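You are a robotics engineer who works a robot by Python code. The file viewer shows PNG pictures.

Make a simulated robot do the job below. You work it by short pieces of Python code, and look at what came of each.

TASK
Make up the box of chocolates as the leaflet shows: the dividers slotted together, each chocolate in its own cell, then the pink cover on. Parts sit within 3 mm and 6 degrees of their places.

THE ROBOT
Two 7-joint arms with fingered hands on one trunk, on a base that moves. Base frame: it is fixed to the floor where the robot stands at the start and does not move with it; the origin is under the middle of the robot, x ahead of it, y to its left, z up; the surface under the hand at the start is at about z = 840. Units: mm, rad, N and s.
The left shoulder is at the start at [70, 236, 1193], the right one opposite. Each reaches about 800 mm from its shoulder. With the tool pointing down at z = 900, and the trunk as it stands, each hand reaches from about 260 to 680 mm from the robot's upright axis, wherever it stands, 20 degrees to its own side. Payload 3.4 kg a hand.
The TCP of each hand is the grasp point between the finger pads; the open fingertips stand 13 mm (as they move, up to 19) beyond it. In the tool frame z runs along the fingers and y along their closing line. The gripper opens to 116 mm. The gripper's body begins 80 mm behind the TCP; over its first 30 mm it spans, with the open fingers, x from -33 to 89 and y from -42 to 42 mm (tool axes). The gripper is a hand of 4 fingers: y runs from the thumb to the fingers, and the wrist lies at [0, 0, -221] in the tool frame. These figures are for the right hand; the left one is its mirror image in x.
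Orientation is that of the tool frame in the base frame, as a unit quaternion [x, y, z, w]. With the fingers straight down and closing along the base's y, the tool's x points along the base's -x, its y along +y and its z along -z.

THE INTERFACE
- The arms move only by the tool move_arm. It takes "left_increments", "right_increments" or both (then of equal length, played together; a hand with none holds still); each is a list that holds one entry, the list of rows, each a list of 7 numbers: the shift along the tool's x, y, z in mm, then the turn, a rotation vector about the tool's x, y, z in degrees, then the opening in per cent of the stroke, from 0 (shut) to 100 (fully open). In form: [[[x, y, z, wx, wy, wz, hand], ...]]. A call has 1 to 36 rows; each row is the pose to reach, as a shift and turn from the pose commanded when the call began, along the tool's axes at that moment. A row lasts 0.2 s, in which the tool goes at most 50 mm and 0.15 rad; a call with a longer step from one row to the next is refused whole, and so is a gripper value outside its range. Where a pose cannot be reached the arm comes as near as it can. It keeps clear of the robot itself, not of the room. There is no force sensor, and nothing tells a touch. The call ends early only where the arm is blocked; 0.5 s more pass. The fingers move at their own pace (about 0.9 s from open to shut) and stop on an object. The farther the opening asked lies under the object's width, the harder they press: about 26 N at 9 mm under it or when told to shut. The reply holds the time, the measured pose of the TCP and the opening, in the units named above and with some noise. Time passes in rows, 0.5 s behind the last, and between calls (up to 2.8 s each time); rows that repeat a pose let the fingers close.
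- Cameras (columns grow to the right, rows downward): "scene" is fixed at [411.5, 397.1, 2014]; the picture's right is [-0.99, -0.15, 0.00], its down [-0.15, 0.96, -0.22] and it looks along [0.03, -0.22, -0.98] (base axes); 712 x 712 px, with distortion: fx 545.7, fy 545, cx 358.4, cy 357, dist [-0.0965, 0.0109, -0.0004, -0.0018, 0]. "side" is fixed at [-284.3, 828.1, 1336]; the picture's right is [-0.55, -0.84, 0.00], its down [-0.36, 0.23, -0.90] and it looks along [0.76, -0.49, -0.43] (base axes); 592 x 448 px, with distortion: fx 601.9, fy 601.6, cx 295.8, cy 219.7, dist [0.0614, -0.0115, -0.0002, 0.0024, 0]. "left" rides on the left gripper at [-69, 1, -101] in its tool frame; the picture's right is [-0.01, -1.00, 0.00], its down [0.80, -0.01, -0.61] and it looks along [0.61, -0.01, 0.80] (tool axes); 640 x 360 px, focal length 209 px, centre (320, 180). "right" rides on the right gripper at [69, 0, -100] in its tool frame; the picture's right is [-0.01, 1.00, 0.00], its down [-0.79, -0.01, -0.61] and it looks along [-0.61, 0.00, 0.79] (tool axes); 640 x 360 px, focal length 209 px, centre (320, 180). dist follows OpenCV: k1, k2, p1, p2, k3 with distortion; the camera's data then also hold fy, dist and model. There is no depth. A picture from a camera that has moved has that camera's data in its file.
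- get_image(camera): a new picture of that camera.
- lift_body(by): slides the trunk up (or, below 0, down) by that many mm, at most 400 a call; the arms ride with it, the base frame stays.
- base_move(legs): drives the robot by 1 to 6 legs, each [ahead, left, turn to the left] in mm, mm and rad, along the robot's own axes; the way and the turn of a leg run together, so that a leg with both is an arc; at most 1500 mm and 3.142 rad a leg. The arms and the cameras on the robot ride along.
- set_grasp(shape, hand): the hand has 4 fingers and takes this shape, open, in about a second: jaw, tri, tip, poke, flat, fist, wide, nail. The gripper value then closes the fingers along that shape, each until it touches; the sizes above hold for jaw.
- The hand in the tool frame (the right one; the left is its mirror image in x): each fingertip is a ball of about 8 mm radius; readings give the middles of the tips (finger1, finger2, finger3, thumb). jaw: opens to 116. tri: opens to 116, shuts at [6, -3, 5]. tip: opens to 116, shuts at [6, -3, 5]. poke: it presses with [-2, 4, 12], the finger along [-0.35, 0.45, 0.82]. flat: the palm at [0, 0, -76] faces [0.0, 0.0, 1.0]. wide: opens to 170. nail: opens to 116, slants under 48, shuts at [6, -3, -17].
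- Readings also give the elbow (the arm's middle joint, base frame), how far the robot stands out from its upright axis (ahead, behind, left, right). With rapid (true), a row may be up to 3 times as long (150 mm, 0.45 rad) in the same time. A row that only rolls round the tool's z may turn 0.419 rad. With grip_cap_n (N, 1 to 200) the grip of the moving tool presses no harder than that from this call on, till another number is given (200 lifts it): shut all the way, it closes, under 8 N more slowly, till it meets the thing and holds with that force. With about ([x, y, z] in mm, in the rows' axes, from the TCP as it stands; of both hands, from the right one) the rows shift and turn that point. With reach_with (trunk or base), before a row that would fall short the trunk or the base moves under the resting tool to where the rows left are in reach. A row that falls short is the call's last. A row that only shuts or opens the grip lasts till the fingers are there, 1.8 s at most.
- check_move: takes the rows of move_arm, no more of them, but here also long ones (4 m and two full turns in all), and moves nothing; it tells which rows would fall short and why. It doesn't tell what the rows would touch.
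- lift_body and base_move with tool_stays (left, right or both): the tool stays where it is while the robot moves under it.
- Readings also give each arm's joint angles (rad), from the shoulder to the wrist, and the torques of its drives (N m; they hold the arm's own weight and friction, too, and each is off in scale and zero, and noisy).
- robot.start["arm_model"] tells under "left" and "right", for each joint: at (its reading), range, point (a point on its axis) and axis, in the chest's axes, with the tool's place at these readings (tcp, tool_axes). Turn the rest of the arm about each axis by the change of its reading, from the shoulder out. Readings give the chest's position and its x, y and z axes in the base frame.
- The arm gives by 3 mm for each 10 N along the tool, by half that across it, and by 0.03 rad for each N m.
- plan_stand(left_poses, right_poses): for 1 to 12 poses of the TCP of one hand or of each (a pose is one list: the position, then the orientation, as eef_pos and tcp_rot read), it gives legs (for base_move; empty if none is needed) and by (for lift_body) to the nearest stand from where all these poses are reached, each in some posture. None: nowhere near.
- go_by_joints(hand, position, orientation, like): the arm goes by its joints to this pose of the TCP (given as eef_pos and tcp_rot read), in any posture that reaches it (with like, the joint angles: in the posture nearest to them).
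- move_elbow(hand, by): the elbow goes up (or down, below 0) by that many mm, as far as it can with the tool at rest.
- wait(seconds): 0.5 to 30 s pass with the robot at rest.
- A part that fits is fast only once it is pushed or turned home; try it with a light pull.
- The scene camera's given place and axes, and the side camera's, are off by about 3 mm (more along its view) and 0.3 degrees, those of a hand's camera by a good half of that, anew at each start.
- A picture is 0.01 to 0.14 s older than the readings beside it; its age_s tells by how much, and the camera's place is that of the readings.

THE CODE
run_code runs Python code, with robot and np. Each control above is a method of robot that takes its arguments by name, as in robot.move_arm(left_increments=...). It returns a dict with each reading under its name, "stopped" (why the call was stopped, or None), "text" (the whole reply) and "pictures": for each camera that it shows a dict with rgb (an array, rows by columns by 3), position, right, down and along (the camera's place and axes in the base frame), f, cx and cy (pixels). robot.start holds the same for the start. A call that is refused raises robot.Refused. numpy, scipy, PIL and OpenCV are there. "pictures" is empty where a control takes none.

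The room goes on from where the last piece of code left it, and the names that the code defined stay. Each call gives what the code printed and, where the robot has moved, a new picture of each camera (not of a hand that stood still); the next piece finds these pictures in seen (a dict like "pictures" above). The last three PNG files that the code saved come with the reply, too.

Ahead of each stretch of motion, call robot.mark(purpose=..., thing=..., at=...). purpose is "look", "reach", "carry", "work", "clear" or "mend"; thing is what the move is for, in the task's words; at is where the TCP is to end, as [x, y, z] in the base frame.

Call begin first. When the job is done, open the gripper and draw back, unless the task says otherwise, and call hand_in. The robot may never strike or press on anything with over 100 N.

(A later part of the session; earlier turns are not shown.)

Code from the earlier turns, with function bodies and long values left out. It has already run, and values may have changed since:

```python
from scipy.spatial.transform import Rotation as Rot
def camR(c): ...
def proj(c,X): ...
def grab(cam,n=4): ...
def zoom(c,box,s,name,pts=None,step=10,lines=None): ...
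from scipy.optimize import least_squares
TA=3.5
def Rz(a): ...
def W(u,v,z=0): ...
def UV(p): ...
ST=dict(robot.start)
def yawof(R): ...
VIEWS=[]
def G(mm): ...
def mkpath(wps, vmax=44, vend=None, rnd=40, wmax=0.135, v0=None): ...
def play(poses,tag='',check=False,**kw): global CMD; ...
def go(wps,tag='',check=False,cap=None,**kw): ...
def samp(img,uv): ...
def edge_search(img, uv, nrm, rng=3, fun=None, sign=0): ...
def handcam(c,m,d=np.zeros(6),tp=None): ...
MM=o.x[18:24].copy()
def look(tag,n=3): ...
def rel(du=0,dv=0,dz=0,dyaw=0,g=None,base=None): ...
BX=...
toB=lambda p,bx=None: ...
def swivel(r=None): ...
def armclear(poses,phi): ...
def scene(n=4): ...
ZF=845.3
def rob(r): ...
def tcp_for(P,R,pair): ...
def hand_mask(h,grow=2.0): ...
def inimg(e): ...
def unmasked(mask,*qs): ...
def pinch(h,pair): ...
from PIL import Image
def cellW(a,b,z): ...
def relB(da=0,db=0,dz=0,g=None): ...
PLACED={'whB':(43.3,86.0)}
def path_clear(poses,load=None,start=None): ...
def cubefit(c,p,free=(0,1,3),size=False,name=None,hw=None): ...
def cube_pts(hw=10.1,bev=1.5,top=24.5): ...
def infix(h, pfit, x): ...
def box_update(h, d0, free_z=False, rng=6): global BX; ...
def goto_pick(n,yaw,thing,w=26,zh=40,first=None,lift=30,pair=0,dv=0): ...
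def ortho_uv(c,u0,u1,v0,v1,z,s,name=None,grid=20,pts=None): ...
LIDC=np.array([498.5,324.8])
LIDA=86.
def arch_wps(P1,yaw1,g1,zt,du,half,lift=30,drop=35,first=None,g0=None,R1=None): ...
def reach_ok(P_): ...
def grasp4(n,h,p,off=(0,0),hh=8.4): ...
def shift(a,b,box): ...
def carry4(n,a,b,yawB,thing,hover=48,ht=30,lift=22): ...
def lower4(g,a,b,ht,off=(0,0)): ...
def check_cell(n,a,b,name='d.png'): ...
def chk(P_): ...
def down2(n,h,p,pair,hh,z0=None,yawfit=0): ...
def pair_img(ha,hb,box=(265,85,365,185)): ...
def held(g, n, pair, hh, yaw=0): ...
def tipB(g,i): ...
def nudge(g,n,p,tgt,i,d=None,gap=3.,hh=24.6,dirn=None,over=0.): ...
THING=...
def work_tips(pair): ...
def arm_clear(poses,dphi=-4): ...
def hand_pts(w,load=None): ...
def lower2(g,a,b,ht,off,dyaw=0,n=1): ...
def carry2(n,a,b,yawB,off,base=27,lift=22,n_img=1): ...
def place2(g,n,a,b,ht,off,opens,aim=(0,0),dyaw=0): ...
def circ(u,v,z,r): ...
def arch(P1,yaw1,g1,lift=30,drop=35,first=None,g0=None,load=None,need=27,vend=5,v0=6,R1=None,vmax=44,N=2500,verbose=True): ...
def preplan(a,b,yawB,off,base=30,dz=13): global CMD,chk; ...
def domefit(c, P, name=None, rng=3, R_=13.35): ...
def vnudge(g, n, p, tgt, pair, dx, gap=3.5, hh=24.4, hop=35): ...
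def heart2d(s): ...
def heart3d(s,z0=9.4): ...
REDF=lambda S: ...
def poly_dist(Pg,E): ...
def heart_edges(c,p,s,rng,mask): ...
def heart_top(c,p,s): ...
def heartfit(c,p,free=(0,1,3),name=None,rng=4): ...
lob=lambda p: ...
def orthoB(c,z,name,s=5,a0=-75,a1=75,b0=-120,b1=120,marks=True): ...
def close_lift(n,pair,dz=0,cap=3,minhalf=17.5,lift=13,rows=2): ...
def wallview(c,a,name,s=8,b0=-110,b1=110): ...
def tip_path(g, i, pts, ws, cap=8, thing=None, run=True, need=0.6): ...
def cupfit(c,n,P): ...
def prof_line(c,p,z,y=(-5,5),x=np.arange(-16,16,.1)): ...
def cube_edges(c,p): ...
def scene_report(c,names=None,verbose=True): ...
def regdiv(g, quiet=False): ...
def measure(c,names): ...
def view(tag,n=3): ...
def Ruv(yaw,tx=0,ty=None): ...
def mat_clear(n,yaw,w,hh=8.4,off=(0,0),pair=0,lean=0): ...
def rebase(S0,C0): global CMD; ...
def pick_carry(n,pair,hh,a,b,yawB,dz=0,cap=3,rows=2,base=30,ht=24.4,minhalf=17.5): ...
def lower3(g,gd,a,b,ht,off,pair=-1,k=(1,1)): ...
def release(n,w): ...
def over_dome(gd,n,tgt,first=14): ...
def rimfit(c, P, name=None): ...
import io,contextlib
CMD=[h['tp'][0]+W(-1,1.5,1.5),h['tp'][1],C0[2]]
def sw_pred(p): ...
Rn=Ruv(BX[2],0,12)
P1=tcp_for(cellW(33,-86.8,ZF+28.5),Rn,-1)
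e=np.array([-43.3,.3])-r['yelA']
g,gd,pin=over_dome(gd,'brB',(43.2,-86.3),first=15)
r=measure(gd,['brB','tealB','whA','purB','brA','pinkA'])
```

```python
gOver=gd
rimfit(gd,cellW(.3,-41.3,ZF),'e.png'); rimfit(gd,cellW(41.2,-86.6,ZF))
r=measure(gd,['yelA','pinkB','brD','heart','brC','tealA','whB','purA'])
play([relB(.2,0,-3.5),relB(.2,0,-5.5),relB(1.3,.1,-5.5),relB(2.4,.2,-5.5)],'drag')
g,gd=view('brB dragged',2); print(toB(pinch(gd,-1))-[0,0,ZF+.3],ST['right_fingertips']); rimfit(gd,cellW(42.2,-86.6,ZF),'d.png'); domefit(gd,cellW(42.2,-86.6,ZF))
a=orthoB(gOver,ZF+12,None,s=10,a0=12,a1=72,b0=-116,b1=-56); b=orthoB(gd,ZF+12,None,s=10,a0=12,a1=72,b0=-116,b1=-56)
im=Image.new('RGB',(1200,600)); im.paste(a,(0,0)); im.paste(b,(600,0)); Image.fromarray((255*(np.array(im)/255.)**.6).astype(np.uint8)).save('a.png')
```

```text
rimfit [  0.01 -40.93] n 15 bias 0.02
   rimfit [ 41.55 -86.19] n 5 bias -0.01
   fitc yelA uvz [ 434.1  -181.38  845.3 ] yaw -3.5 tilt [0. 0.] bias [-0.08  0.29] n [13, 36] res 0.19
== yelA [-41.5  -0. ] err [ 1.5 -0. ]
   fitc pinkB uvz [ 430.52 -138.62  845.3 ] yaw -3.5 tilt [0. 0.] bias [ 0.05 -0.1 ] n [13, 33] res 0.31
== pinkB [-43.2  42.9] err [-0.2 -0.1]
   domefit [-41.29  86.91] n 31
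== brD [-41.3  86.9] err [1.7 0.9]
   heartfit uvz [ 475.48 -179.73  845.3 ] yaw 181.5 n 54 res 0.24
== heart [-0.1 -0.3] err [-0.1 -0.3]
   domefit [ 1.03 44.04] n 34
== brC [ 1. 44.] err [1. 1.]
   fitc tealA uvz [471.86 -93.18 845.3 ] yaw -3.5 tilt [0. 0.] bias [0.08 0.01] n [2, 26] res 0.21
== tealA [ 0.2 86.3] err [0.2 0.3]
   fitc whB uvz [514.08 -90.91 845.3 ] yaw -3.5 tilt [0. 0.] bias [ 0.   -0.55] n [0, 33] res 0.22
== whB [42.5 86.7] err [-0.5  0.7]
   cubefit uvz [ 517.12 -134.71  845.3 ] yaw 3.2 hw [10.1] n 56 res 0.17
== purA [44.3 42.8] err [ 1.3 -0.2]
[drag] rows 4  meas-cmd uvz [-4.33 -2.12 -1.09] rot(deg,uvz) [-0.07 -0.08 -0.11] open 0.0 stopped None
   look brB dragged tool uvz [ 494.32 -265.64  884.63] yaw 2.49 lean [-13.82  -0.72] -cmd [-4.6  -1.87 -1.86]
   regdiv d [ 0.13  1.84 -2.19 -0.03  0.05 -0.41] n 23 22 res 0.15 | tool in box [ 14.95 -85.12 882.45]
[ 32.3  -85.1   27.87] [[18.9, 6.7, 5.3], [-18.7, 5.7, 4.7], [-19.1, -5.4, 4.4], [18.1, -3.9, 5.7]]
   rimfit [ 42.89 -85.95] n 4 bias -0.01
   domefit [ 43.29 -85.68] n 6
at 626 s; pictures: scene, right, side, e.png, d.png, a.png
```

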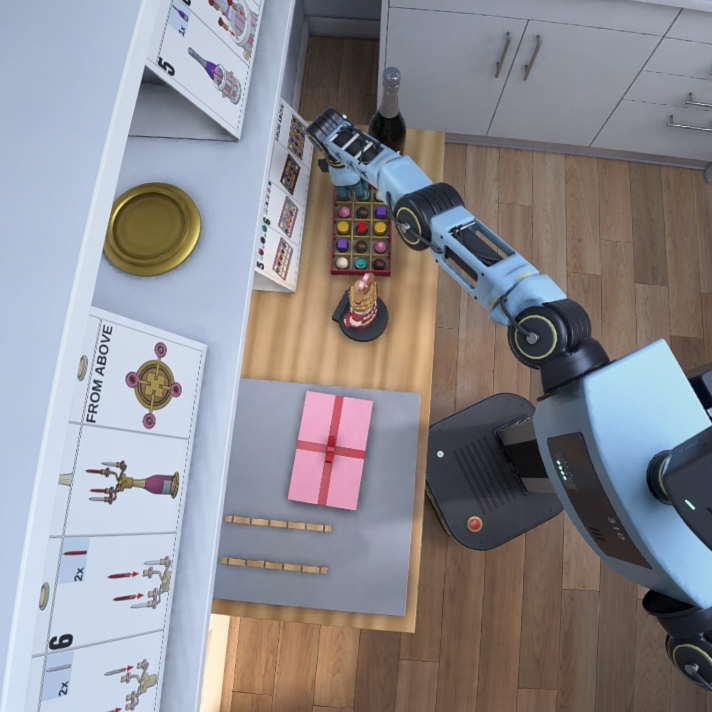

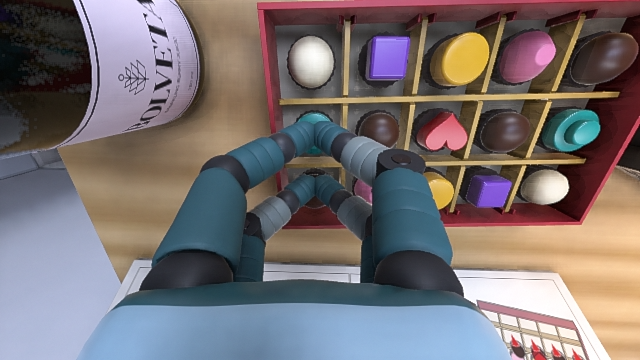

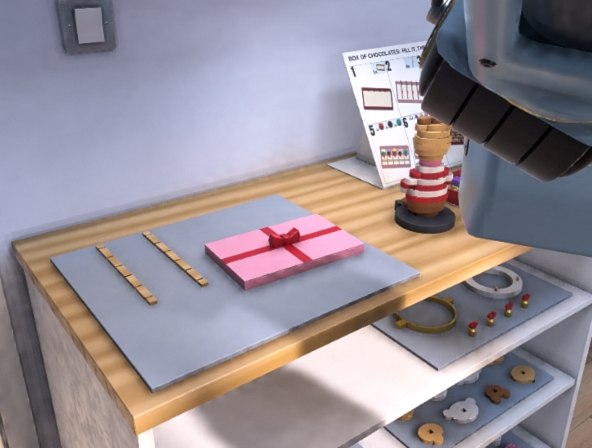

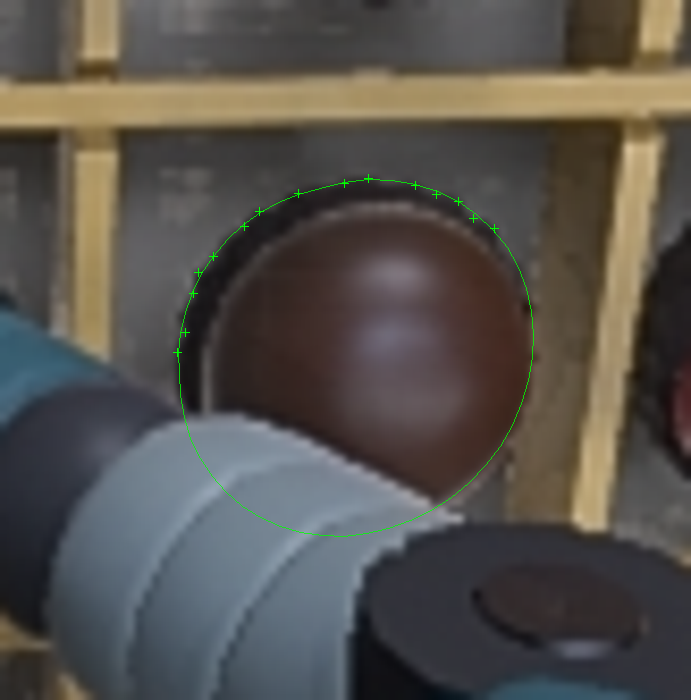

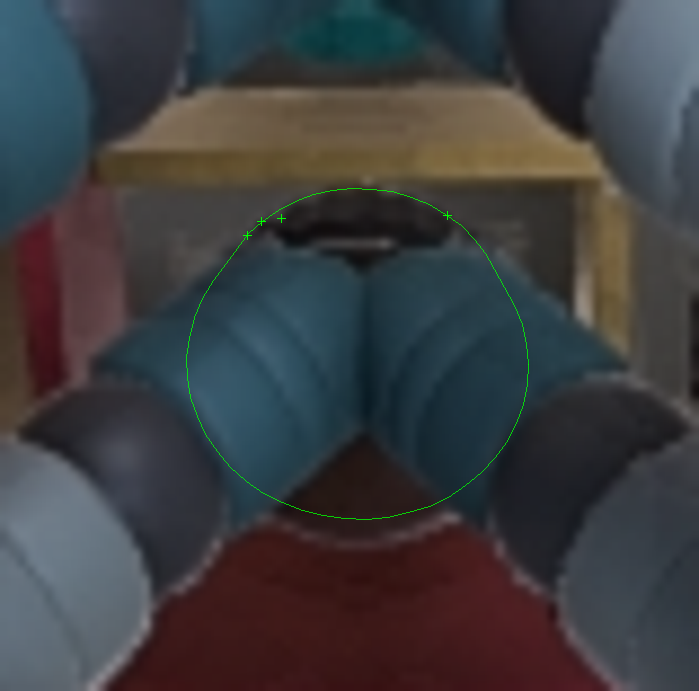

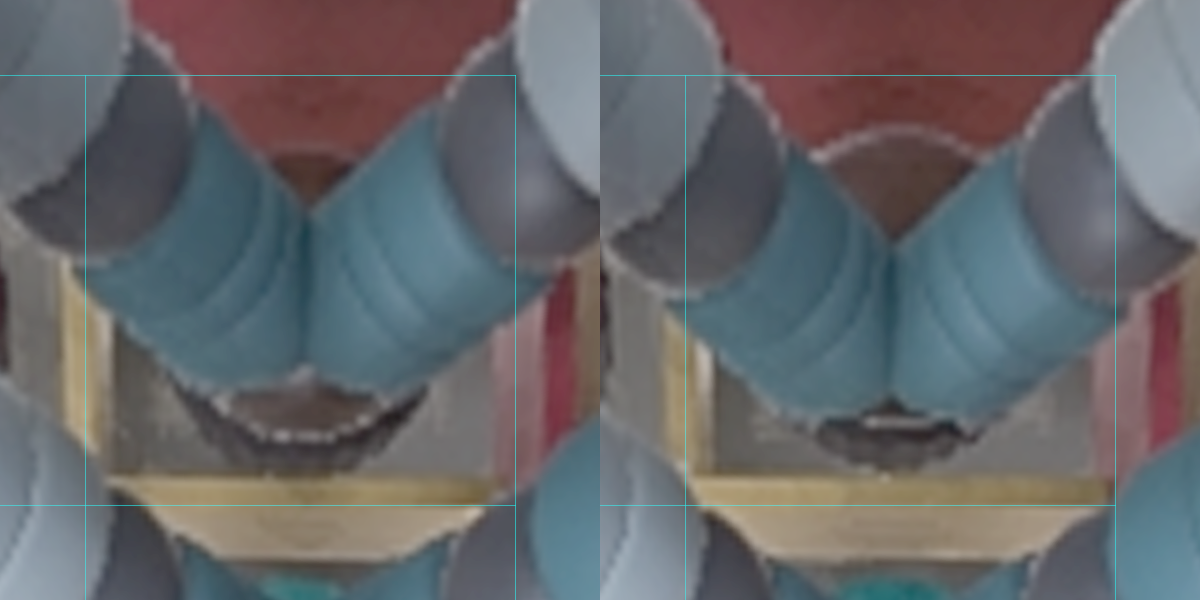

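```python
PLACED.update(brB=(42.9,-86),yelA=(-42.2,0),brA=(.2,-41.3))
robot.mark(purpose='clear',thing=THING['br'],at=[float(x) for x in relB(20,25,50)[0]])
play([relB(-2,0,5),relB(0,4,20,G(14)),relB(10,15,38,G(36)),relB(20,25,50,G(50))],'up')
g,gd=view('all in'); 
with contextlib.redirect_stdout(io.StringIO()): r=measure(gd,list(PLACED))
for k,q in r.items(): print(k,q.round(1),(q-43*np.round(q/43)).round(1))
for k in ('brA','brB','brC','brD'): rimfit(gd,cellW(*PLACED[k],ZF))
orthoB(gd,ZF+15,'a.png',s=5)
```

```text
[up] rows 4  meas-cmd uvz [-4.92 -0.07 -0.49] rot(deg,uvz) [-0.18 -0.08 -0.1 ] open 48.8 stopped None
   look all in tool uvz [ 513.43 -238.28  935.41] yaw 2.49 lean [-13.81  -0.74] -cmd [-4.31 -0.4  -1.08]
   regdiv d [-0.67  0.25 -1.25 -0.05  0.01 -0.47] n 26 27 res 0.14 | tool in box [ 34.43 -60.23 934.16]
code202:2: RuntimeWarning: invalid value encountered in scalar divide
  x,S=prof_line(c,p,24.5); G_=S[:,1]; k=(x>-13)&(x<-6); w=np.maximum(G_[k]-(G_[k].max()+np.median(G_[(x>-4)&(x<4)]))/2,0); hl=(x[k]*w).sum()/w.sum()
whB [42.6 86.8] [-0.4  0.8]
purA [nan nan] [nan nan]
pinkA [ 43.  -41.5] [0.  1.5]
yelB [43.4  1.2] [0.4 1.2]
brB [ 43.7 -86.3] [ 0.7 -0.3]
tealB [ -0.9 -84.7] [-0.9  1.3]
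tealA [ 0.2 86.6] [0.2 0.6]
brC [ 0.8 44. ] [0.8 1. ]
brA [ -0.  -41.2] [-0.   1.8]
heart [-0.4 -0.5] [-0.4 -0.5]
whA [-42.9 -85.6] [0.1 0.4]
purB [-40.9 -41.5] [2.1 1.5]
brD [-41.3  86.8] [1.7 0.8]
pinkB [-43.4  43.5] [-0.4  0.5]
yelA [-41.7   0.2] [1.3 0.2]
   rimfit [  0.26 -41.67] n 15 bias 0.27
   rimfit [ 43.14 -86.03] n 22 bias -0.04
   rimfit [ 0.93 43.44] n 13 bias 0.08
   rimfit [-41.19  85.85] n 11 bias 0.05
at 628 s; pictures: scene, right, side, a.png
```

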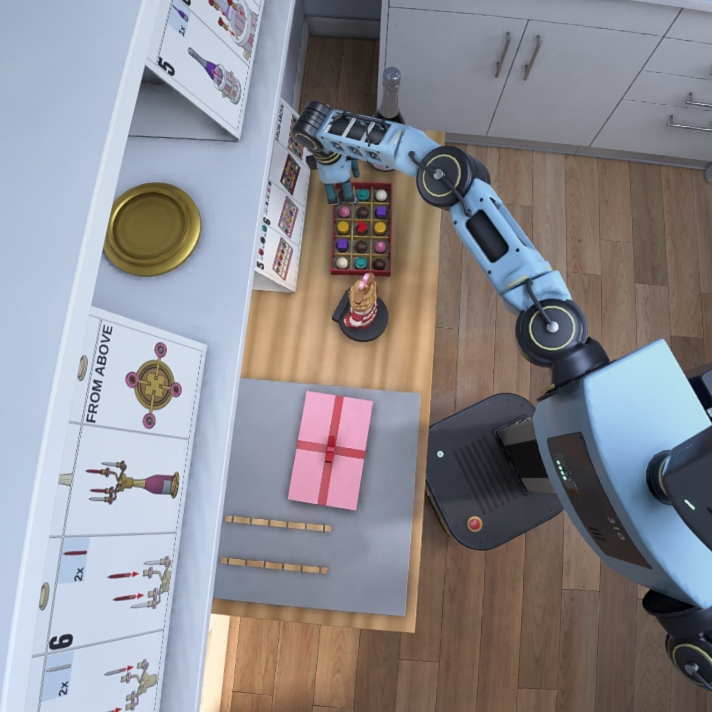

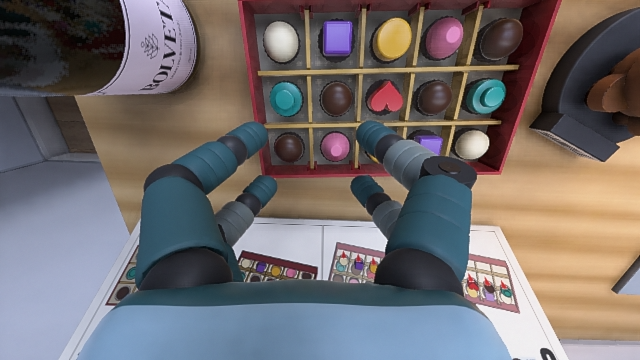

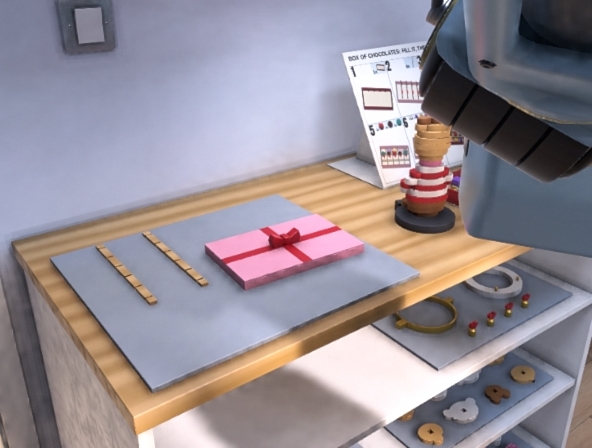

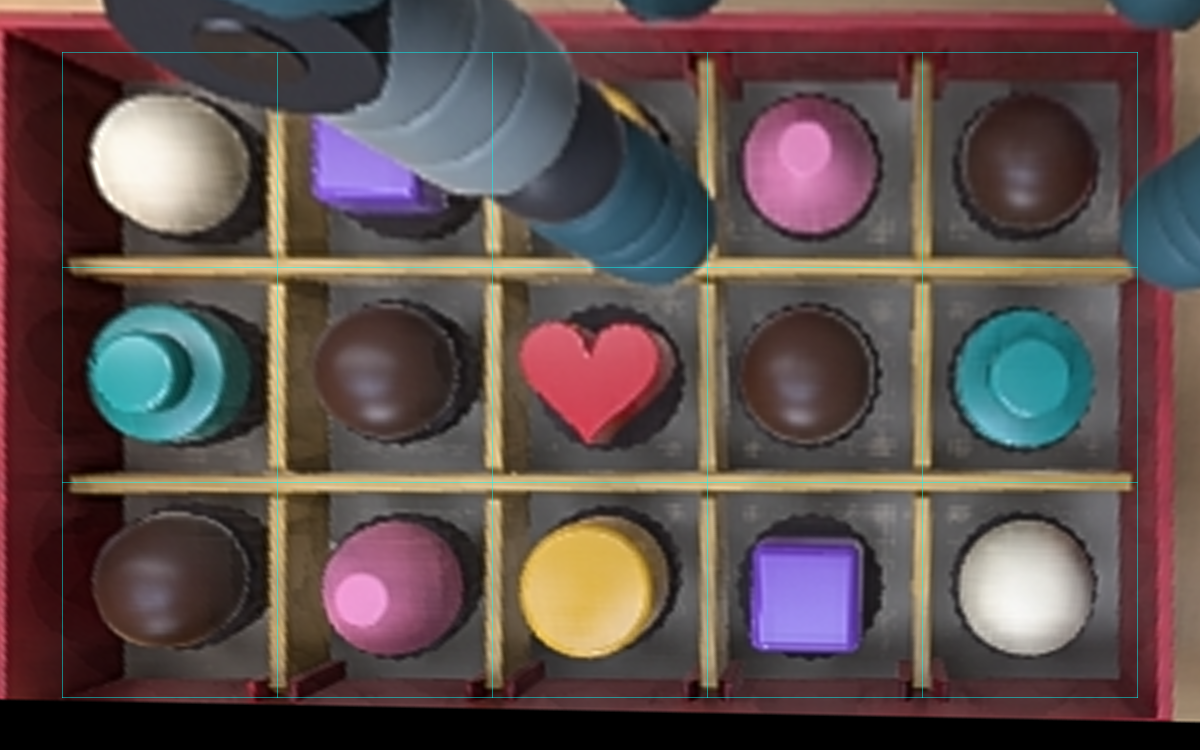

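```python
PLACED.update(purB=(-43.2,-41.6),brB=(43.1,-86))
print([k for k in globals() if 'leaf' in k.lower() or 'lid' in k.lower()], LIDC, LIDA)
c=scene(); im=Image.fromarray(c['rgb']).crop((245,90,405,300)).resize((800,1050),Image.LANCZOS).rotate(-90,expand=True); im.save('a.png')
Pb=W(498.5,324.8,876); L=[]
for i,v in enumerate(VIEWS):
    h_=handcam(v,MM); Y=(Pb-h_['position'])@camR(h_).T
    if Y[2]<30: continue
    uv=proj(h_,Pb+np.array([[0,0,0],W(0,28,0),W(0,-28,0),[0,0,12],[0,0,-10]]))
    if inimg(uv).all() and unmasked(hand_mask(h_),uv,uv).all(): L.append((round(Y[2]),i,v['tag'],UV(h_['position']).round().tolist()))
print(sorted(L)[:25])
```

```text
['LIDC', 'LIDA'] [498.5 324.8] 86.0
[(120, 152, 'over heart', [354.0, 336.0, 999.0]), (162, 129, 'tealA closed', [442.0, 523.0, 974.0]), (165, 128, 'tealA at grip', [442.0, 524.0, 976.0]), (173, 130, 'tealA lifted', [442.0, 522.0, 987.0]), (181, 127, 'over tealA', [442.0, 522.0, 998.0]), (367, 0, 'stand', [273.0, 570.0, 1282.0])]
at 628 s; pictures: a.png
```

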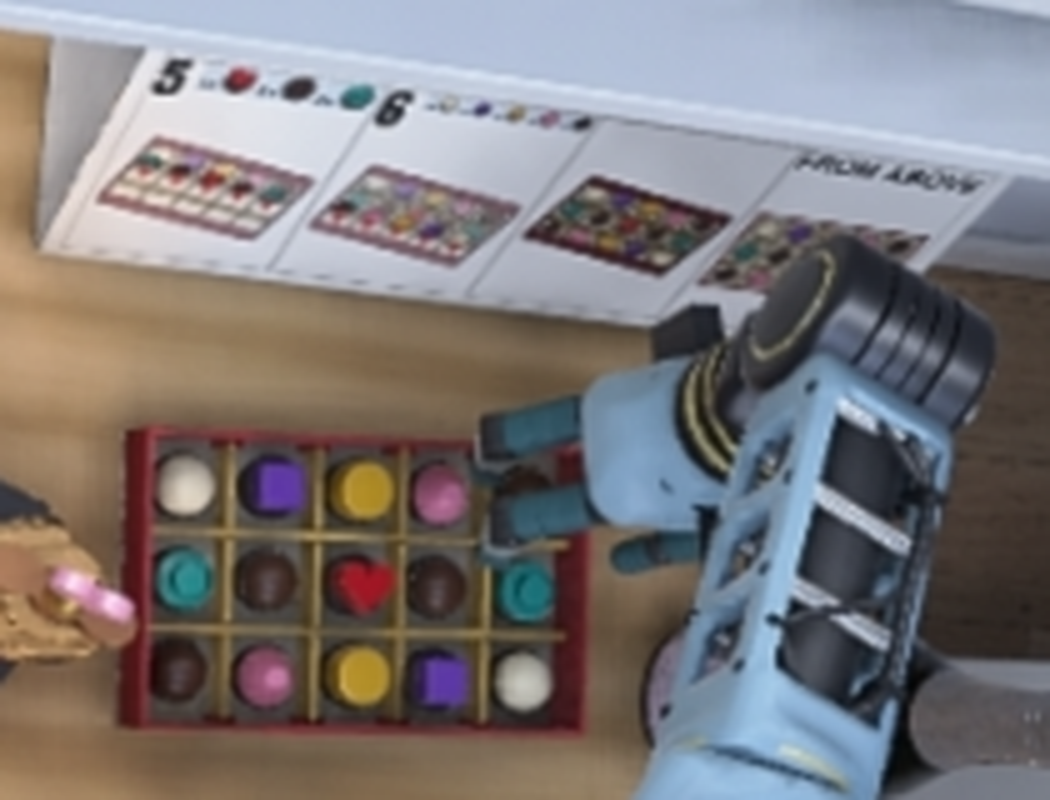

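```python
ims=[]
for i in (152,127):
    h_=handcam(VIEWS[i],MM); q=proj(h_,Pb).astype(int); r_=75 if i==152 else 50; ims.append(zoom(h_,(q[0]-r_,q[1]-r_,q[0]+r_,q[1]+r_),700/(2*r_),None))
im=Image.new('RGB',(1400,700)); [im.paste(x,(700*i,0)) for i,x in enumerate(ims)]; im.save('a.png')
sd=grab('side',6); ims=[zoom(sd,(255,215,315,265),700/60,None),ortho_uv(c,455,545,275,375,880,7,grid=10)]
im=Image.new('RGB',(1400,630)); [im.paste(x,(700*i,0)) for i,x in enumerate(ims)]; im.save('b.png')
zoom(sd,(195,200,375,300),7,'c.png')
```

```text
at 628 s; pictures: a.png, b.png, c.png
```

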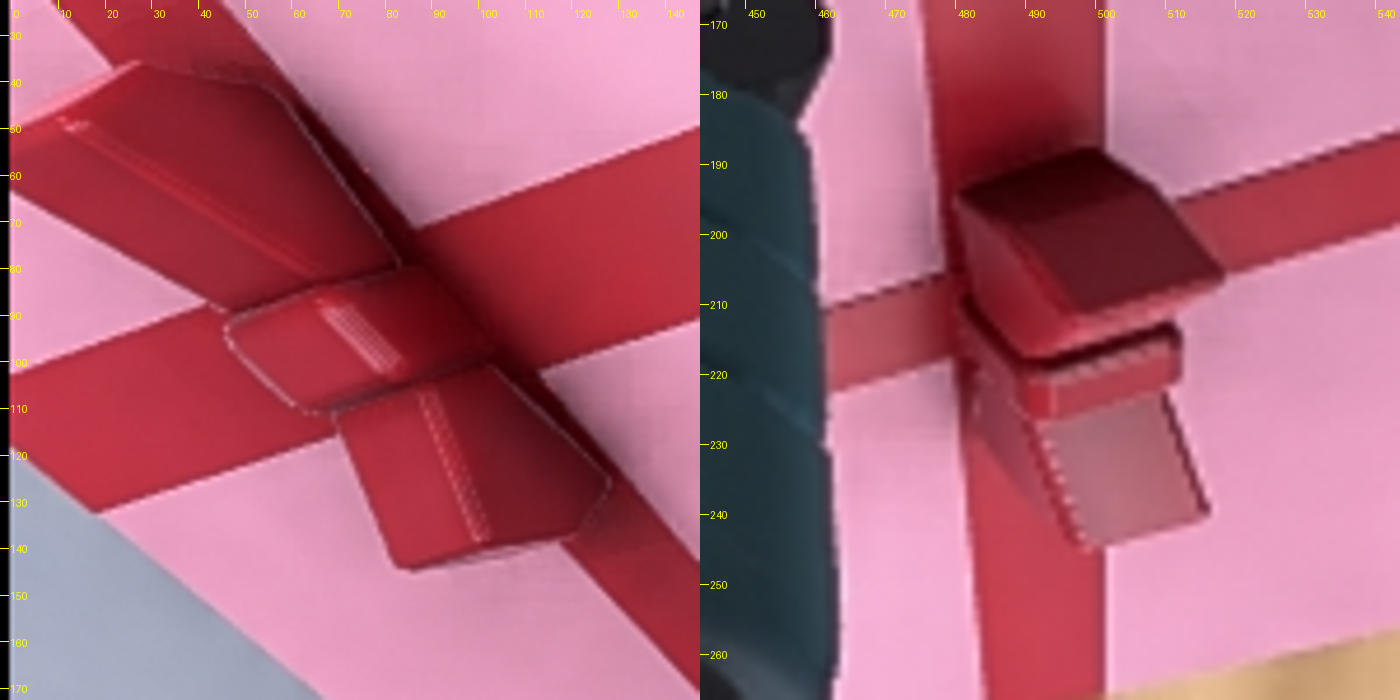

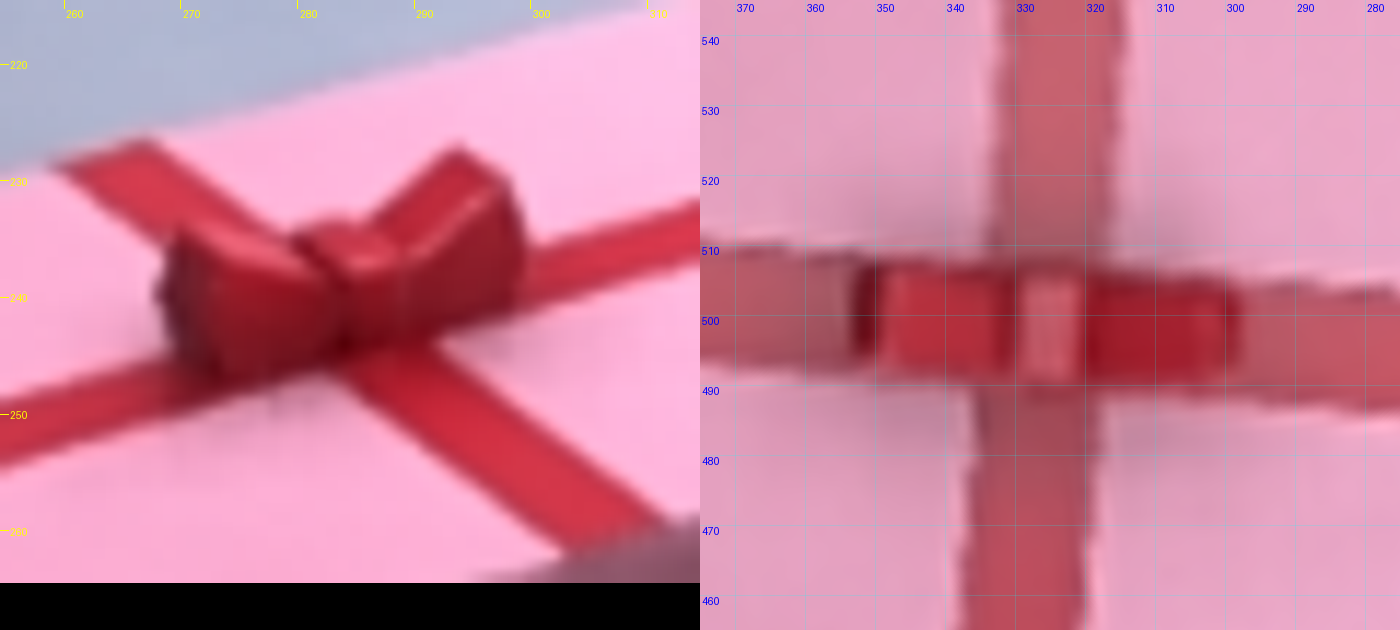

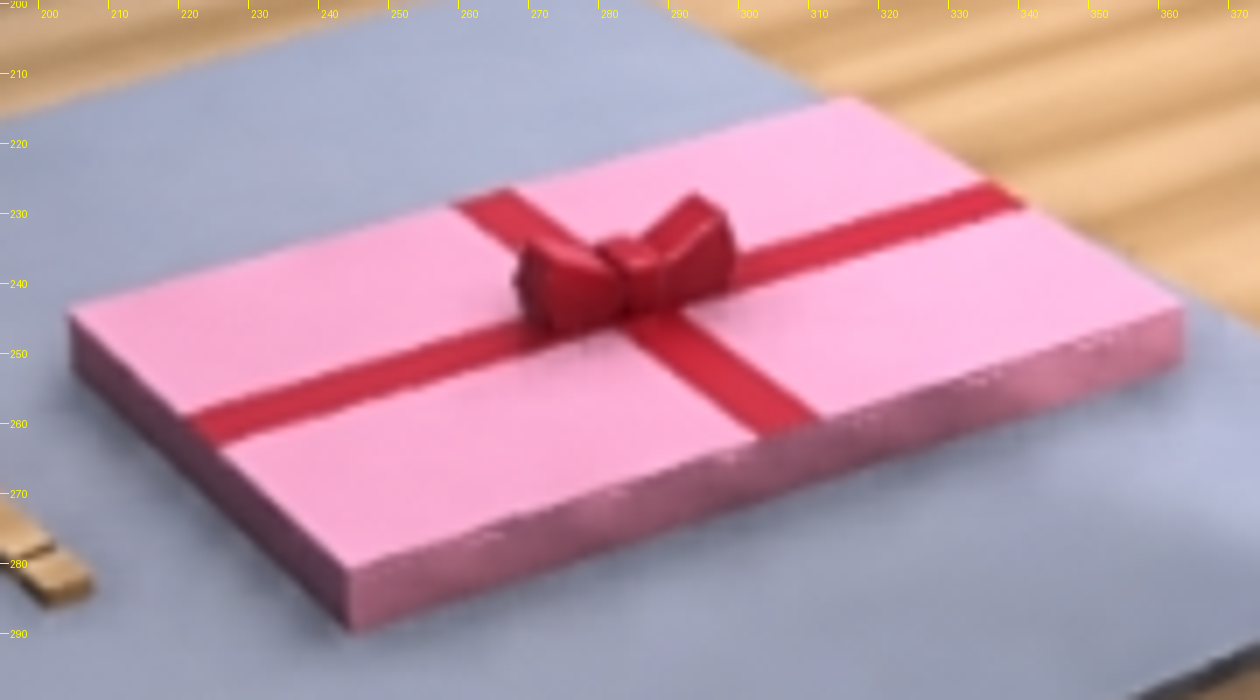

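```python
SC_A=scene()
LD=np.array([114.5,71.3,16.,8.7])   # half length, half width, height, half ribbon
def lidT(p):   # p: x,y,z of the top's middle (base), yaw (deg, base), roll about long axis, pitch
    return np.array(p[:3]),Rz(p[3])@Rot.from_rotvec(np.radians([p[4],p[5],0])).as_matrix()
def lid_samples(d):
    S=[]; hl,hw,H,rb=d
    for s in (1,-1):
        for x in np.arange(-hl+5,hl-4,4.):
            if abs(x)>rb+3: S.append(('top','L%+d'%s,x,s*hw,0,0,s)); 
            S.append(('bot','l%+d'%s,x,s*hw,-H,0,s))
            if 36<abs(x): S.append(('rib','R%+d'%s,x,s*rb,0,0,s))
        for y in np.arange(-hw+5,hw-4,3.):
            if abs(y)>rb+3: S.append(('top','E%+d'%s,s*hl,y,0,s,0))
            S.append(('bot','e%+d'%s,s*hl,y,-H,s,0))
            if 22<abs(y): S.append(('rib','C%+d'%s,s*rb,y,0,s,0))
    return np.array([s[0] for s in S]),np.array([s[1] for s in S]),np.array([s[2:5] for s in S],float),np.array([s[5:7]+(0,) for s in S],float)
LK,LN,LX0,LNR=lid_samples(LD); LD0=LD.copy()
def lid_pts(d):
    X=LX0.copy(); rib=LK=='rib'; ax=np.abs(LNR[:,0])>0
    X[ax&~rib,0]*=d[0]/LD0[0]; X[~ax&~rib,1]*=d[1]/LD0[1]; X[ax&rib,0]*=d[3]/LD0[3]; X[~ax&rib,1]*=d[3]/LD0[3]; X[LK=='bot',2]=-d[2]; return X
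ispink=lambda S:(S[:,0]>S[:,1]*1.12)&(S[:,2]>S[:,1]*1.03)&(S[:,1]>.5*S[:,0])&(S[:,0]>120)
isred=lambda S:(S[:,1]<.56*S[:,0])&(S[:,0]>90)
def lid_meas(c,p,d,rng,mask=None,bot=True):
    t,R=lidT(p); X=lid_pts(d)@R.T+t; N=LNR@R.T; img=c['rgb'].astype(float); front=((X-c['position'])@camR(c)[2])>25
    uv=proj(c,X); T=np.cross(N,R[:,2]); tt=proj(c,X+T)-uv; n=np.c_[tt[:,1],-tt[:,0]]; n/=np.linalg.norm(n,axis=1)[:,None]+1e-9
    out=np.where((LK=='bot')[:,None],-R[:,2],N); n*=np.sign(((proj(c,X+out)-uv)*n).sum(1))[:,None]
    facing=((c['position']-X)*N).sum(1)/np.linalg.norm(c['position']-X,axis=1)
    uv=np.where((front&inimg(uv))[:,None],uv,50.)
    e,w=edge_search(img,uv,n,rng,fun=lambda S:S[...,0]*.5+S[...,2]*.8-S[...,1]*.3,sign=-1)      # bright pink -> anything
    er,wr=edge_search(img,uv,n,rng,fun=lambda S:S[...,1],sign=1)
    eb,wb=edge_search(img,uv,n,rng,fun=lambda S:S[...,0]-S[...,1],sign=-1)
    rib=LK=='rib'; b=LK=='bot'; e[rib]=er[rib]; w[rib]=wr[rib]; e[b]=eb[b]; w[b]=wb[b]
    I=samp(img,e-2.2*n); O=samp(img,e+2.2*n)
    ok=front&inimg(e)&(uv[:,0]!=50.)&(w>12)&np.where(rib,isred(I)&ispink(O),np.where(b,bot&(facing>.25)&(I[:,0]>1.2*I[:,1]),ispink(I)))
    if mask is not None: ok&=unmasked(mask,e-2*n,e+2*n)
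    return ok,e,n
def lid_res(c,p,d,m):
    ok,e,n=m; t,R=lidT(p); return ((proj(c,lid_pts(d)[ok]@R.T+t)-e[ok])*n[ok]).sum(1)
def lid_draw(c,p,d,m,name,box=None,s=2):
    t,R=lidT(p); Q=[np.array([[x*d[0],y*d[1],z] for (x0,y0),(x1,y1) in zip([(1,1),(1,-1),(-1,-1),(-1,1)],[(1,-1),(-1,-1),(-1,1),(1,1)]) for x,y in zip(np.linspace(x0,x1,20),np.linspace(y0,y1,20))]) for z in (0,)]
    L=[proj(c,q@R.T+t) for q in Q]; return zoom(c,box or (0,0,c['rgb'].shape[1],c['rgb'].shape[0]),s,name,step=0,lines=L,pts=m[1][m[0]][::2])
idx=[i for i,v in enumerate(VIEWS) if v['tag'] in ('over heart','heart at grip','over tealA','tealA at grip','over yelA','over purB','over brD','over brC','over brA','over tealB')]
CS=[handcam(VIEWS[i],MM) for i in idx]; MS=[hand_mask(c_) for c_ in CS]
pl=np.r_[W(498.5,324.8,866),TA+86,0,0]; D=[np.zeros(4) for _ in CS]
pv=lambda pl,dd:pl+np.r_[dd,0,0]
for it in range(4):
    M=[lid_meas(c_,pv(pl,dd),LD,(6,4,2.5,2)[it],m_) for c_,dd,m_ in zip(CS,D,MS)]
    def f(q):
        P=np.r_[q[:4],0,0]; d=q[4:8]; out=[]
        for i,(c_,m) in enumerate(zip(CS,M)):
            dd=q[8+4*i:12+4*i]; out+=[rob(lid_res(c_,pv(P,dd),d,m)/(.5 if it>1 else 1.5))*.5,dd/[1,1,.7,.2]]
        return np.concatenate(out)
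    o=least_squares(f,np.r_[pl[:4],LD,np.concatenate(D)]); q=o.x; pl=np.r_[q[:4],0,0]; LD=q[4:8]; D=[q[8+4*i:12+4*i] for i in range(len(CS))]
print(UV(pl[:3]),pl[3]-TA,LD)
for i,c_,m,dd in zip(idx,CS,M,D):
    r=lid_res(c_,pv(pl,dd),LD,m); print(VIEWS[i]['tag'],dd.round(1),{k:(int((LN[m[0]]==k).sum()),round(float(np.median(r[LN[m[0]]==k])),2)) for k in sorted(set(LN[m[0]]))})
j=[VIEWS[i]['tag'] for i in idx].index('over tealA'); lid_draw(CS[j],pv(pl,D[j]),LD,M[j],'a.png')
```

```text
[498.79 324.6  866.25] 85.8900392289231 [114.75  71.19  16.76   9.01]
over tealB [-0.   0.  -0.1 -0. ] {np.str_('E+1'): (8, -0.04), np.str_('L+1'): (14, -0.2), np.str_('l+1'): (15, 0.11)}
over tealA [1.5 0.3 0.1 0.2] {np.str_('C+1'): (15, -0.06), np.str_('C-1'): (15, -0.24), np.str_('E+1'): (34, -0.1), np.str_('E-1'): (23, -0.23), np.str_('L+1'): (3, 0.02), np.str_('L-1'): (49, 0.18), np.str_('R+1'): (37, 0.12), np.str_('R-1'): (30, -0.2)}
tealA at grip [0.4 0.8 0.4 0.2] {np.str_('C+1'): (16, -0.09), np.str_('C-1'): (17, -0.41), np.str_('E+1'): (25, -0.09), np.str_('E-1'): (1, -0.27), np.str_('L+1'): (3, -0.32), np.str_('L-1'): (30, 0.12), np.str_('R+1'): (29, 0.13), np.str_('R-1'): (26, -0.13)}
over brC [-0.7  0.1 -0.2 -0. ] {np.str_('C+1'): (15, -0.06), np.str_('C-1'): (15, -0.33), np.str_('E-1'): (19, 0.37), np.str_('L-1'): (49, -0.05), np.str_('R+1'): (1, -0.17), np.str_('R-1'): (19, 0.09)}
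over brA [-0.2  0.2  0.5  0. ] {np.str_('C-1'): (15, 0.15), np.str_('E+1'): (38, 0.05), np.str_('E-1'): (19, 0.1), np.str_('L+1'): (33, -0.33), np.str_('L-1'): (5, -0.56), np.str_('R+1'): (23, 0.38), np.str_('R-1'): (21, -0.16), np.str_('l+1'): (26, -0.05)}
over heart [-0.6 -0.8 -0.9 -0.1] {np.str_('C+1'): (29, 0.12), np.str_('C-1'): (25, 0.09), np.str_('L+1'): (15, -0.06), np.str_('L-1'): (24, 0.14), np.str_('R+1'): (5, 0.36), np.str_('R-1'): (8, -0.22), np.str_('l+1'): (12, 0.06)}
heart at grip [-0.3 -1.1  0.1 -0.1] {np.str_('C+1'): (24, 0.02), np.str_('C-1'): (15, 0.05), np.str_('E+1'): (4, 0.19), np.str_('L+1'): (13, -0.15), np.str_('L-1'): (22, 0.08), np.str_('R+1'): (5, 0.39), np.str_('R-1'): (9, -0.31), np.str_('l+1'): (9, -0.04)}
over purB [-0.2 -0.1 -0.2 -0. ] {np.str_('C+1'): (5, -0.24), np.str_('C-1'): (3, -0.22), np.str_('E+1'): (3, 0.28), np.str_('L-1'): (32, 0.0)}
over brD [-0.1 -0.2 -0.3  0. ] {np.str_('E+1'): (27, 0.03), np.str_('L+1'): (11, 0.28), np.str_('R+1'): (8, -0.16), np.str_('R-1'): (7, 0.22)}
over brD [ 0. -0. -0.  0.] {}
over yelA [ 0.1  0.8  0.6 -0.1] {np.str_('E+1'): (1, -0.35), np.str_('E-1'): (16, 0.02), np.str_('L+1'): (28, -0.13), np.str_('R+1'): (14, 0.4), np.str_('R-1'): (1, -0.25), np.str_('l+1'): (19, 0.0)}
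at 628 s; pictures: a.png
```

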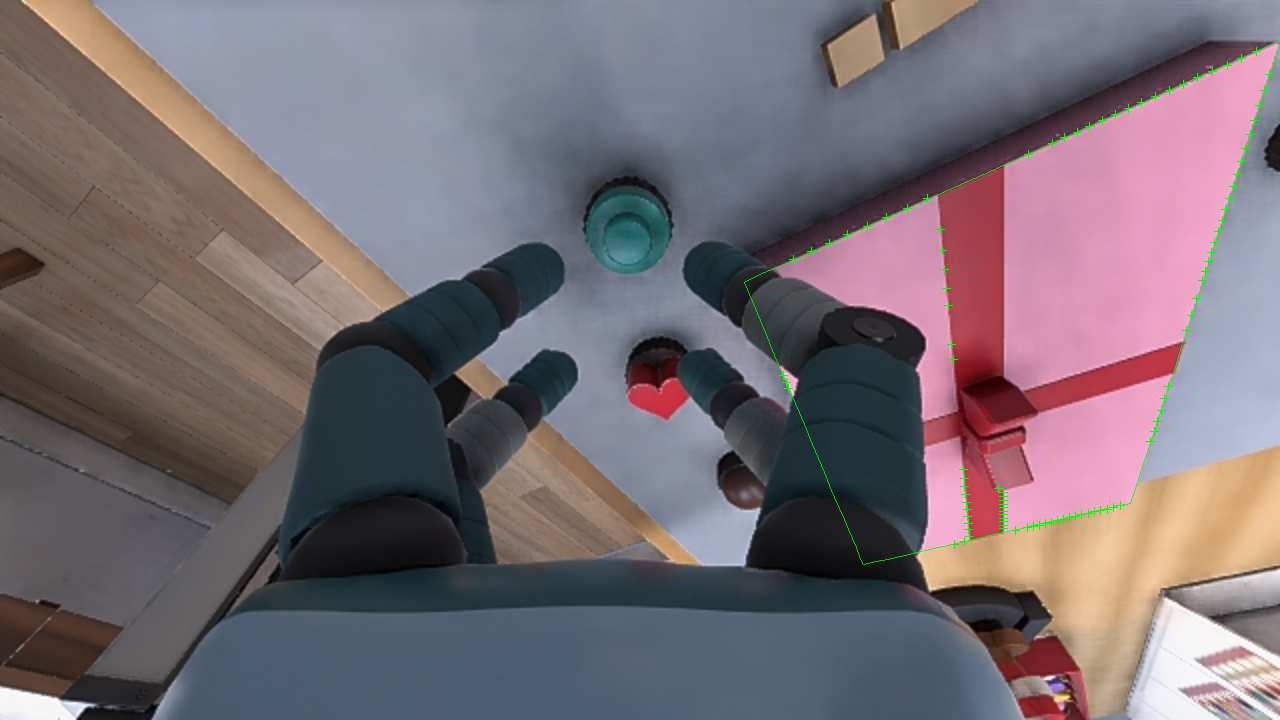

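```python
LEAN=0.; PL0=pl.copy(); yl=pl[3]-TA-180
P1=pl[:3]+W(.3,1.2,10+4.8+24)
P_=arch(P1,yl,G(38),first=(CMD[0]+W(0,12,22),Ruv(yawof(CMD[1])-8,0,9),CMD[2]),lift=20)
robot.mark(purpose='reach',thing='pink cover',at=[float(x) for x in pl[:3]+[0,0,14.8]])
play(P_,'to cover',check=True); print('swivel',swivel(),UV(ST['right_elbow']),'stack dist at grip',armclear([(P1-[0,0,25],CMD[1],0)],swivel()-2))
def lidfit(c,p,free=(0,1,2,3),rngs=(6,3,2,2),mask='hand',sg=(5,5,3,2,2,2),name=None,bot=False,d=None,**kw):
    d=LD if d is None else d; p=np.array(p,float); p0=p.copy(); free=list(free); mk=hand_mask(c) if isinstance(mask,str) else mask; sg=np.array(sg,float)
    for it,rng in enumerate(rngs):
        m=lid_meas(c,p,d,rng,mk,bot)
        def f(q):
            pp=p.copy(); pp[free]=q; return np.r_[rob(lid_res(c,pp,d,m)/(.4 if it else 1.5))*.5,((pp-p0)/sg)[free]]
        o=least_squares(f,p[free]); p[free]=o.x
    r=lid_res(c,p,d,m); sd=np.sqrt(np.diag(np.linalg.inv(o.jac.T@o.jac)))
    print('   lidfit uvz',UV(p[:3]),'yaw %.2f'%(p[3]-TA),'tilt',p[4:6],'sd',sd,{str(k):(int((LN[m[0]]==k).sum()),round(float(np.median(r[LN[m[0]]==k])),2)) for k in sorted(set(LN[m[0]]))})
    if name: lid_draw(c,p,d,m,name,**kw)
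    return p
def lid_in_tool(h,p):
    pt,R=h['tool']; t,RL=lidT(p); o=R.T@(t-pt); Rr=R.T@RL; e=np.degrees(Rot.from_matrix(Rr@np.diag([1.,-1,-1])).as_rotvec()); print('   lid in tool',o,'turn',e); return o,Rr
h=look('over cover'); p=lidfit(h,pl,name='a.png'); lid_in_tool(h,p)
SC_B=scene()
```

```text
arch L 704 rows 27 [array([ 581.,  -81., 1015.]), array([ 618.,   92., 1015.])] {'stack': 28, 'bottle': 65, 'shelf': 100, 'leaf': 45} arm 119
[to cover] rows 27  meas-cmd uvz [-5.34 -0.94 -0.75] rot(deg,uvz) [-0.33 -0.14  0.12] open 37.3 stopped None
swivel -1.3079959192614579 [ 419.43   36.86 1205.3 ] stack dist at grip 128.8470840441843
   look over cover tool uvz [493.32 324.74 903.79] yaw -94.05 lean [ 0.09 -0.2 ] -cmd [-5.78 -1.06 -1.26]
   lidfit uvz [498.24 325.63 866.77] yaw 85.91 tilt [0. 0.] sd [0.07 0.22 0.18 0.07] {'C+1': (11, -0.37), 'C-1': (4, -0.24), 'E-1': (35, -0.13), 'L+1': (22, -0.02), 'L-1': (17, 0.15), 'R+1': (29, 0.12), 'R-1': (29, -0.04)}
   lid in tool [ 1.36  4.78 37.03] turn [0.11 0.19 0.04]
at 634 s; pictures: scene, right, side, a.png
```

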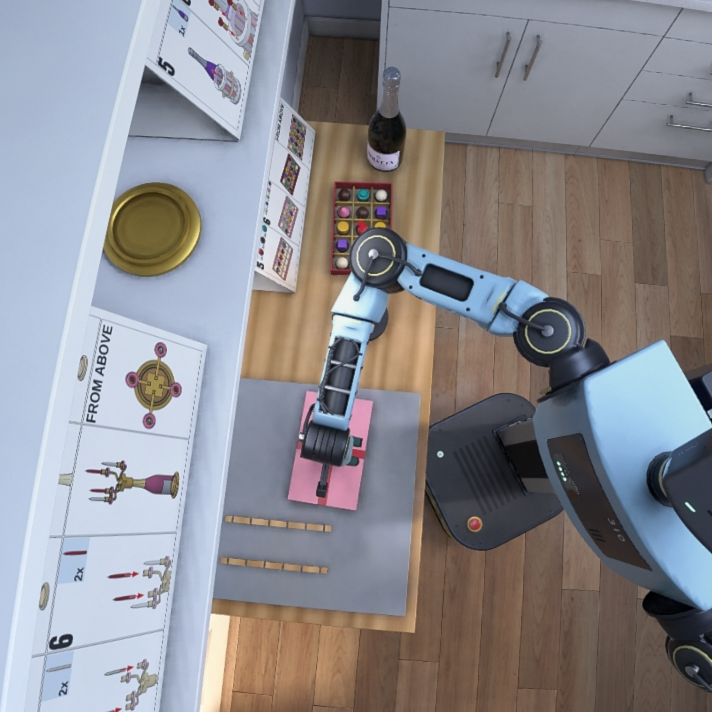

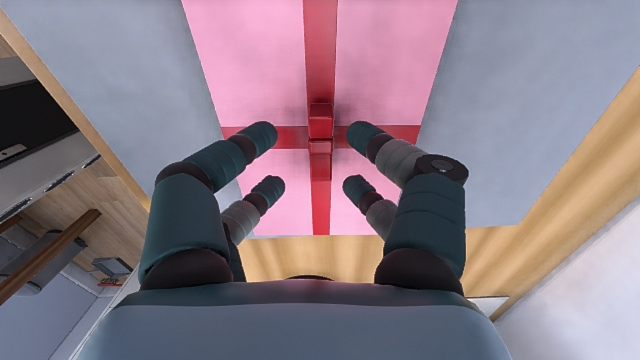

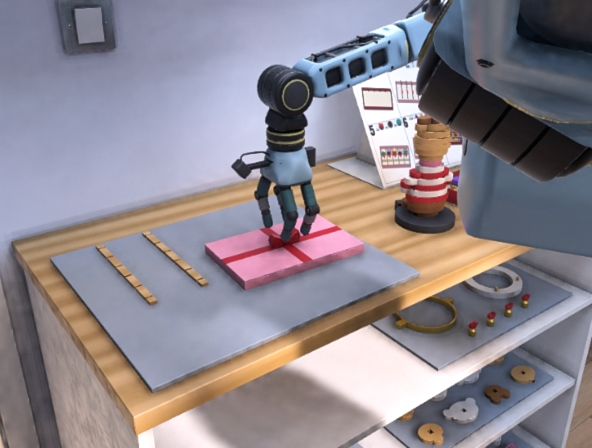

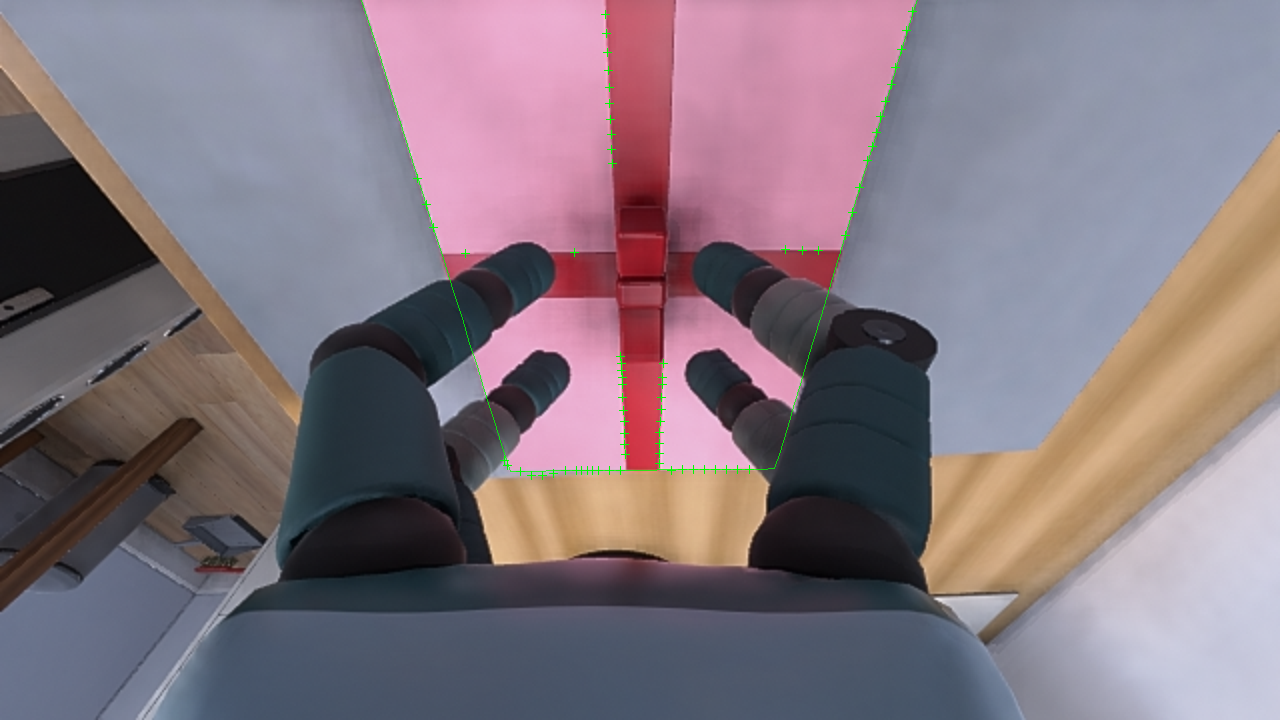

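```python
CMD[0]=CMD[0]+W(-4.8,0,0)
d=p[:3]+[0,0,15.6]-h['tool'][0]
go([(CMD[0]+d,CMD[1],G(30))],'down',vend=4)
h=look('cover at grip',2); p=lidfit(h,p); o,_=lid_in_tool(h,p)
assert abs(o[0])<3 and abs(o[1])<2.5 and 13<o[2]<18
pt,R=h['tool']; e=R@np.array([o[0],o[1],0])*.8+[0,0,-(o[2]-15.2)*.8]
play([(CMD[0]+e,CMD[1],G(20)),(CMD[0]+e,CMD[1],0.),(CMD[0]+e,CMD[1],0.)],'close',grip_cap_n=20); print(ST['right_fingertips'])
robot.mark(purpose='carry',thing='pink cover',at=[float(x) for x in cellW(0,0,876.5+15.2)])
play([rel(dz=4),rel(dz=12),rel(dz=24)],'lift'); print(ST['right_fingertips'])
h=look('cover lifted'); p=lidfit(h,p+[0,0,24,0,0,0],free=range(6),name='a.png'); oL,RL=lid_in_tool(h,p)
```

```text
[down] rows 3  meas-cmd uvz [-2.24 -1.63 -1.13] rot(deg,uvz) [-0.33 -0.14  0.12] open 28.8 stopped None
   look cover at grip tool uvz [497.1  324.96 882.05] yaw -94.02 lean [ 0.05 -0.25] -cmd [-2.12 -1.73 -1.57]
   lidfit uvz [496.63 324.69 866.38] yaw 86.16 tilt [0. 0.] sd [0.07 0.25 0.14 0.06] {'C+1': (3, -0.16), 'C-1': (4, 0.18), 'E-1': (31, -0.1), 'L+1': (16, -0.0), 'L-1': (16, 0.13), 'R+1': (29, 0.04), 'R-1': (29, -0.03)}
   lid in tool [-0.24 -0.47 15.68] turn [ 0.06  0.25 -0.19]
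[close] rows 3  meas-cmd uvz [-0.28 -0.26 -1.64] rot(deg,uvz) [-0.33 -0.14  0.12] open 19.3 stopped None
[[19.1, 11.3, 3.2], [-18.3, 13.4, 2.4], [-19.0, -12.5, 3.2], [18.9, -13.6, 2.7]]
[lift] rows 3  meas-cmd uvz [-1.49 -0.38 -1.84] rot(deg,uvz) [-0.26 -0.23  0.12] open 19.3 stopped None
[[19.1, 11.3, 3.2], [-18.3, 13.4, 2.4], [-19.0, -12.5, 3.2], [18.9, -13.6, 2.7]]
   look cover lifted tool uvz [497.1  326.19 906.39] yaw -94.04 lean [ 0.15 -0.21] -cmd [-1.73 -0.35 -0.85]
   lidfit uvz [496.12 326.48 891.67] yaw 87.28 tilt [ 0.12 -0.19] sd [0.08 0.27 0.14 0.07 0.16 0.1 ] {'C+1': (8, -0.1), 'C-1': (1, -0.17), 'E-1': (27, -0.01), 'L+1': (16, -0.08), 'L-1': (15, 0.1), 'R+1': (27, 0.06), 'R-1': (27, -0.06)}
   lid in tool [ 0.27 -1.04 14.72] turn [ 0.29  0.38 -1.32]
at 638 s; pictures: scene, right, side, a.png
```

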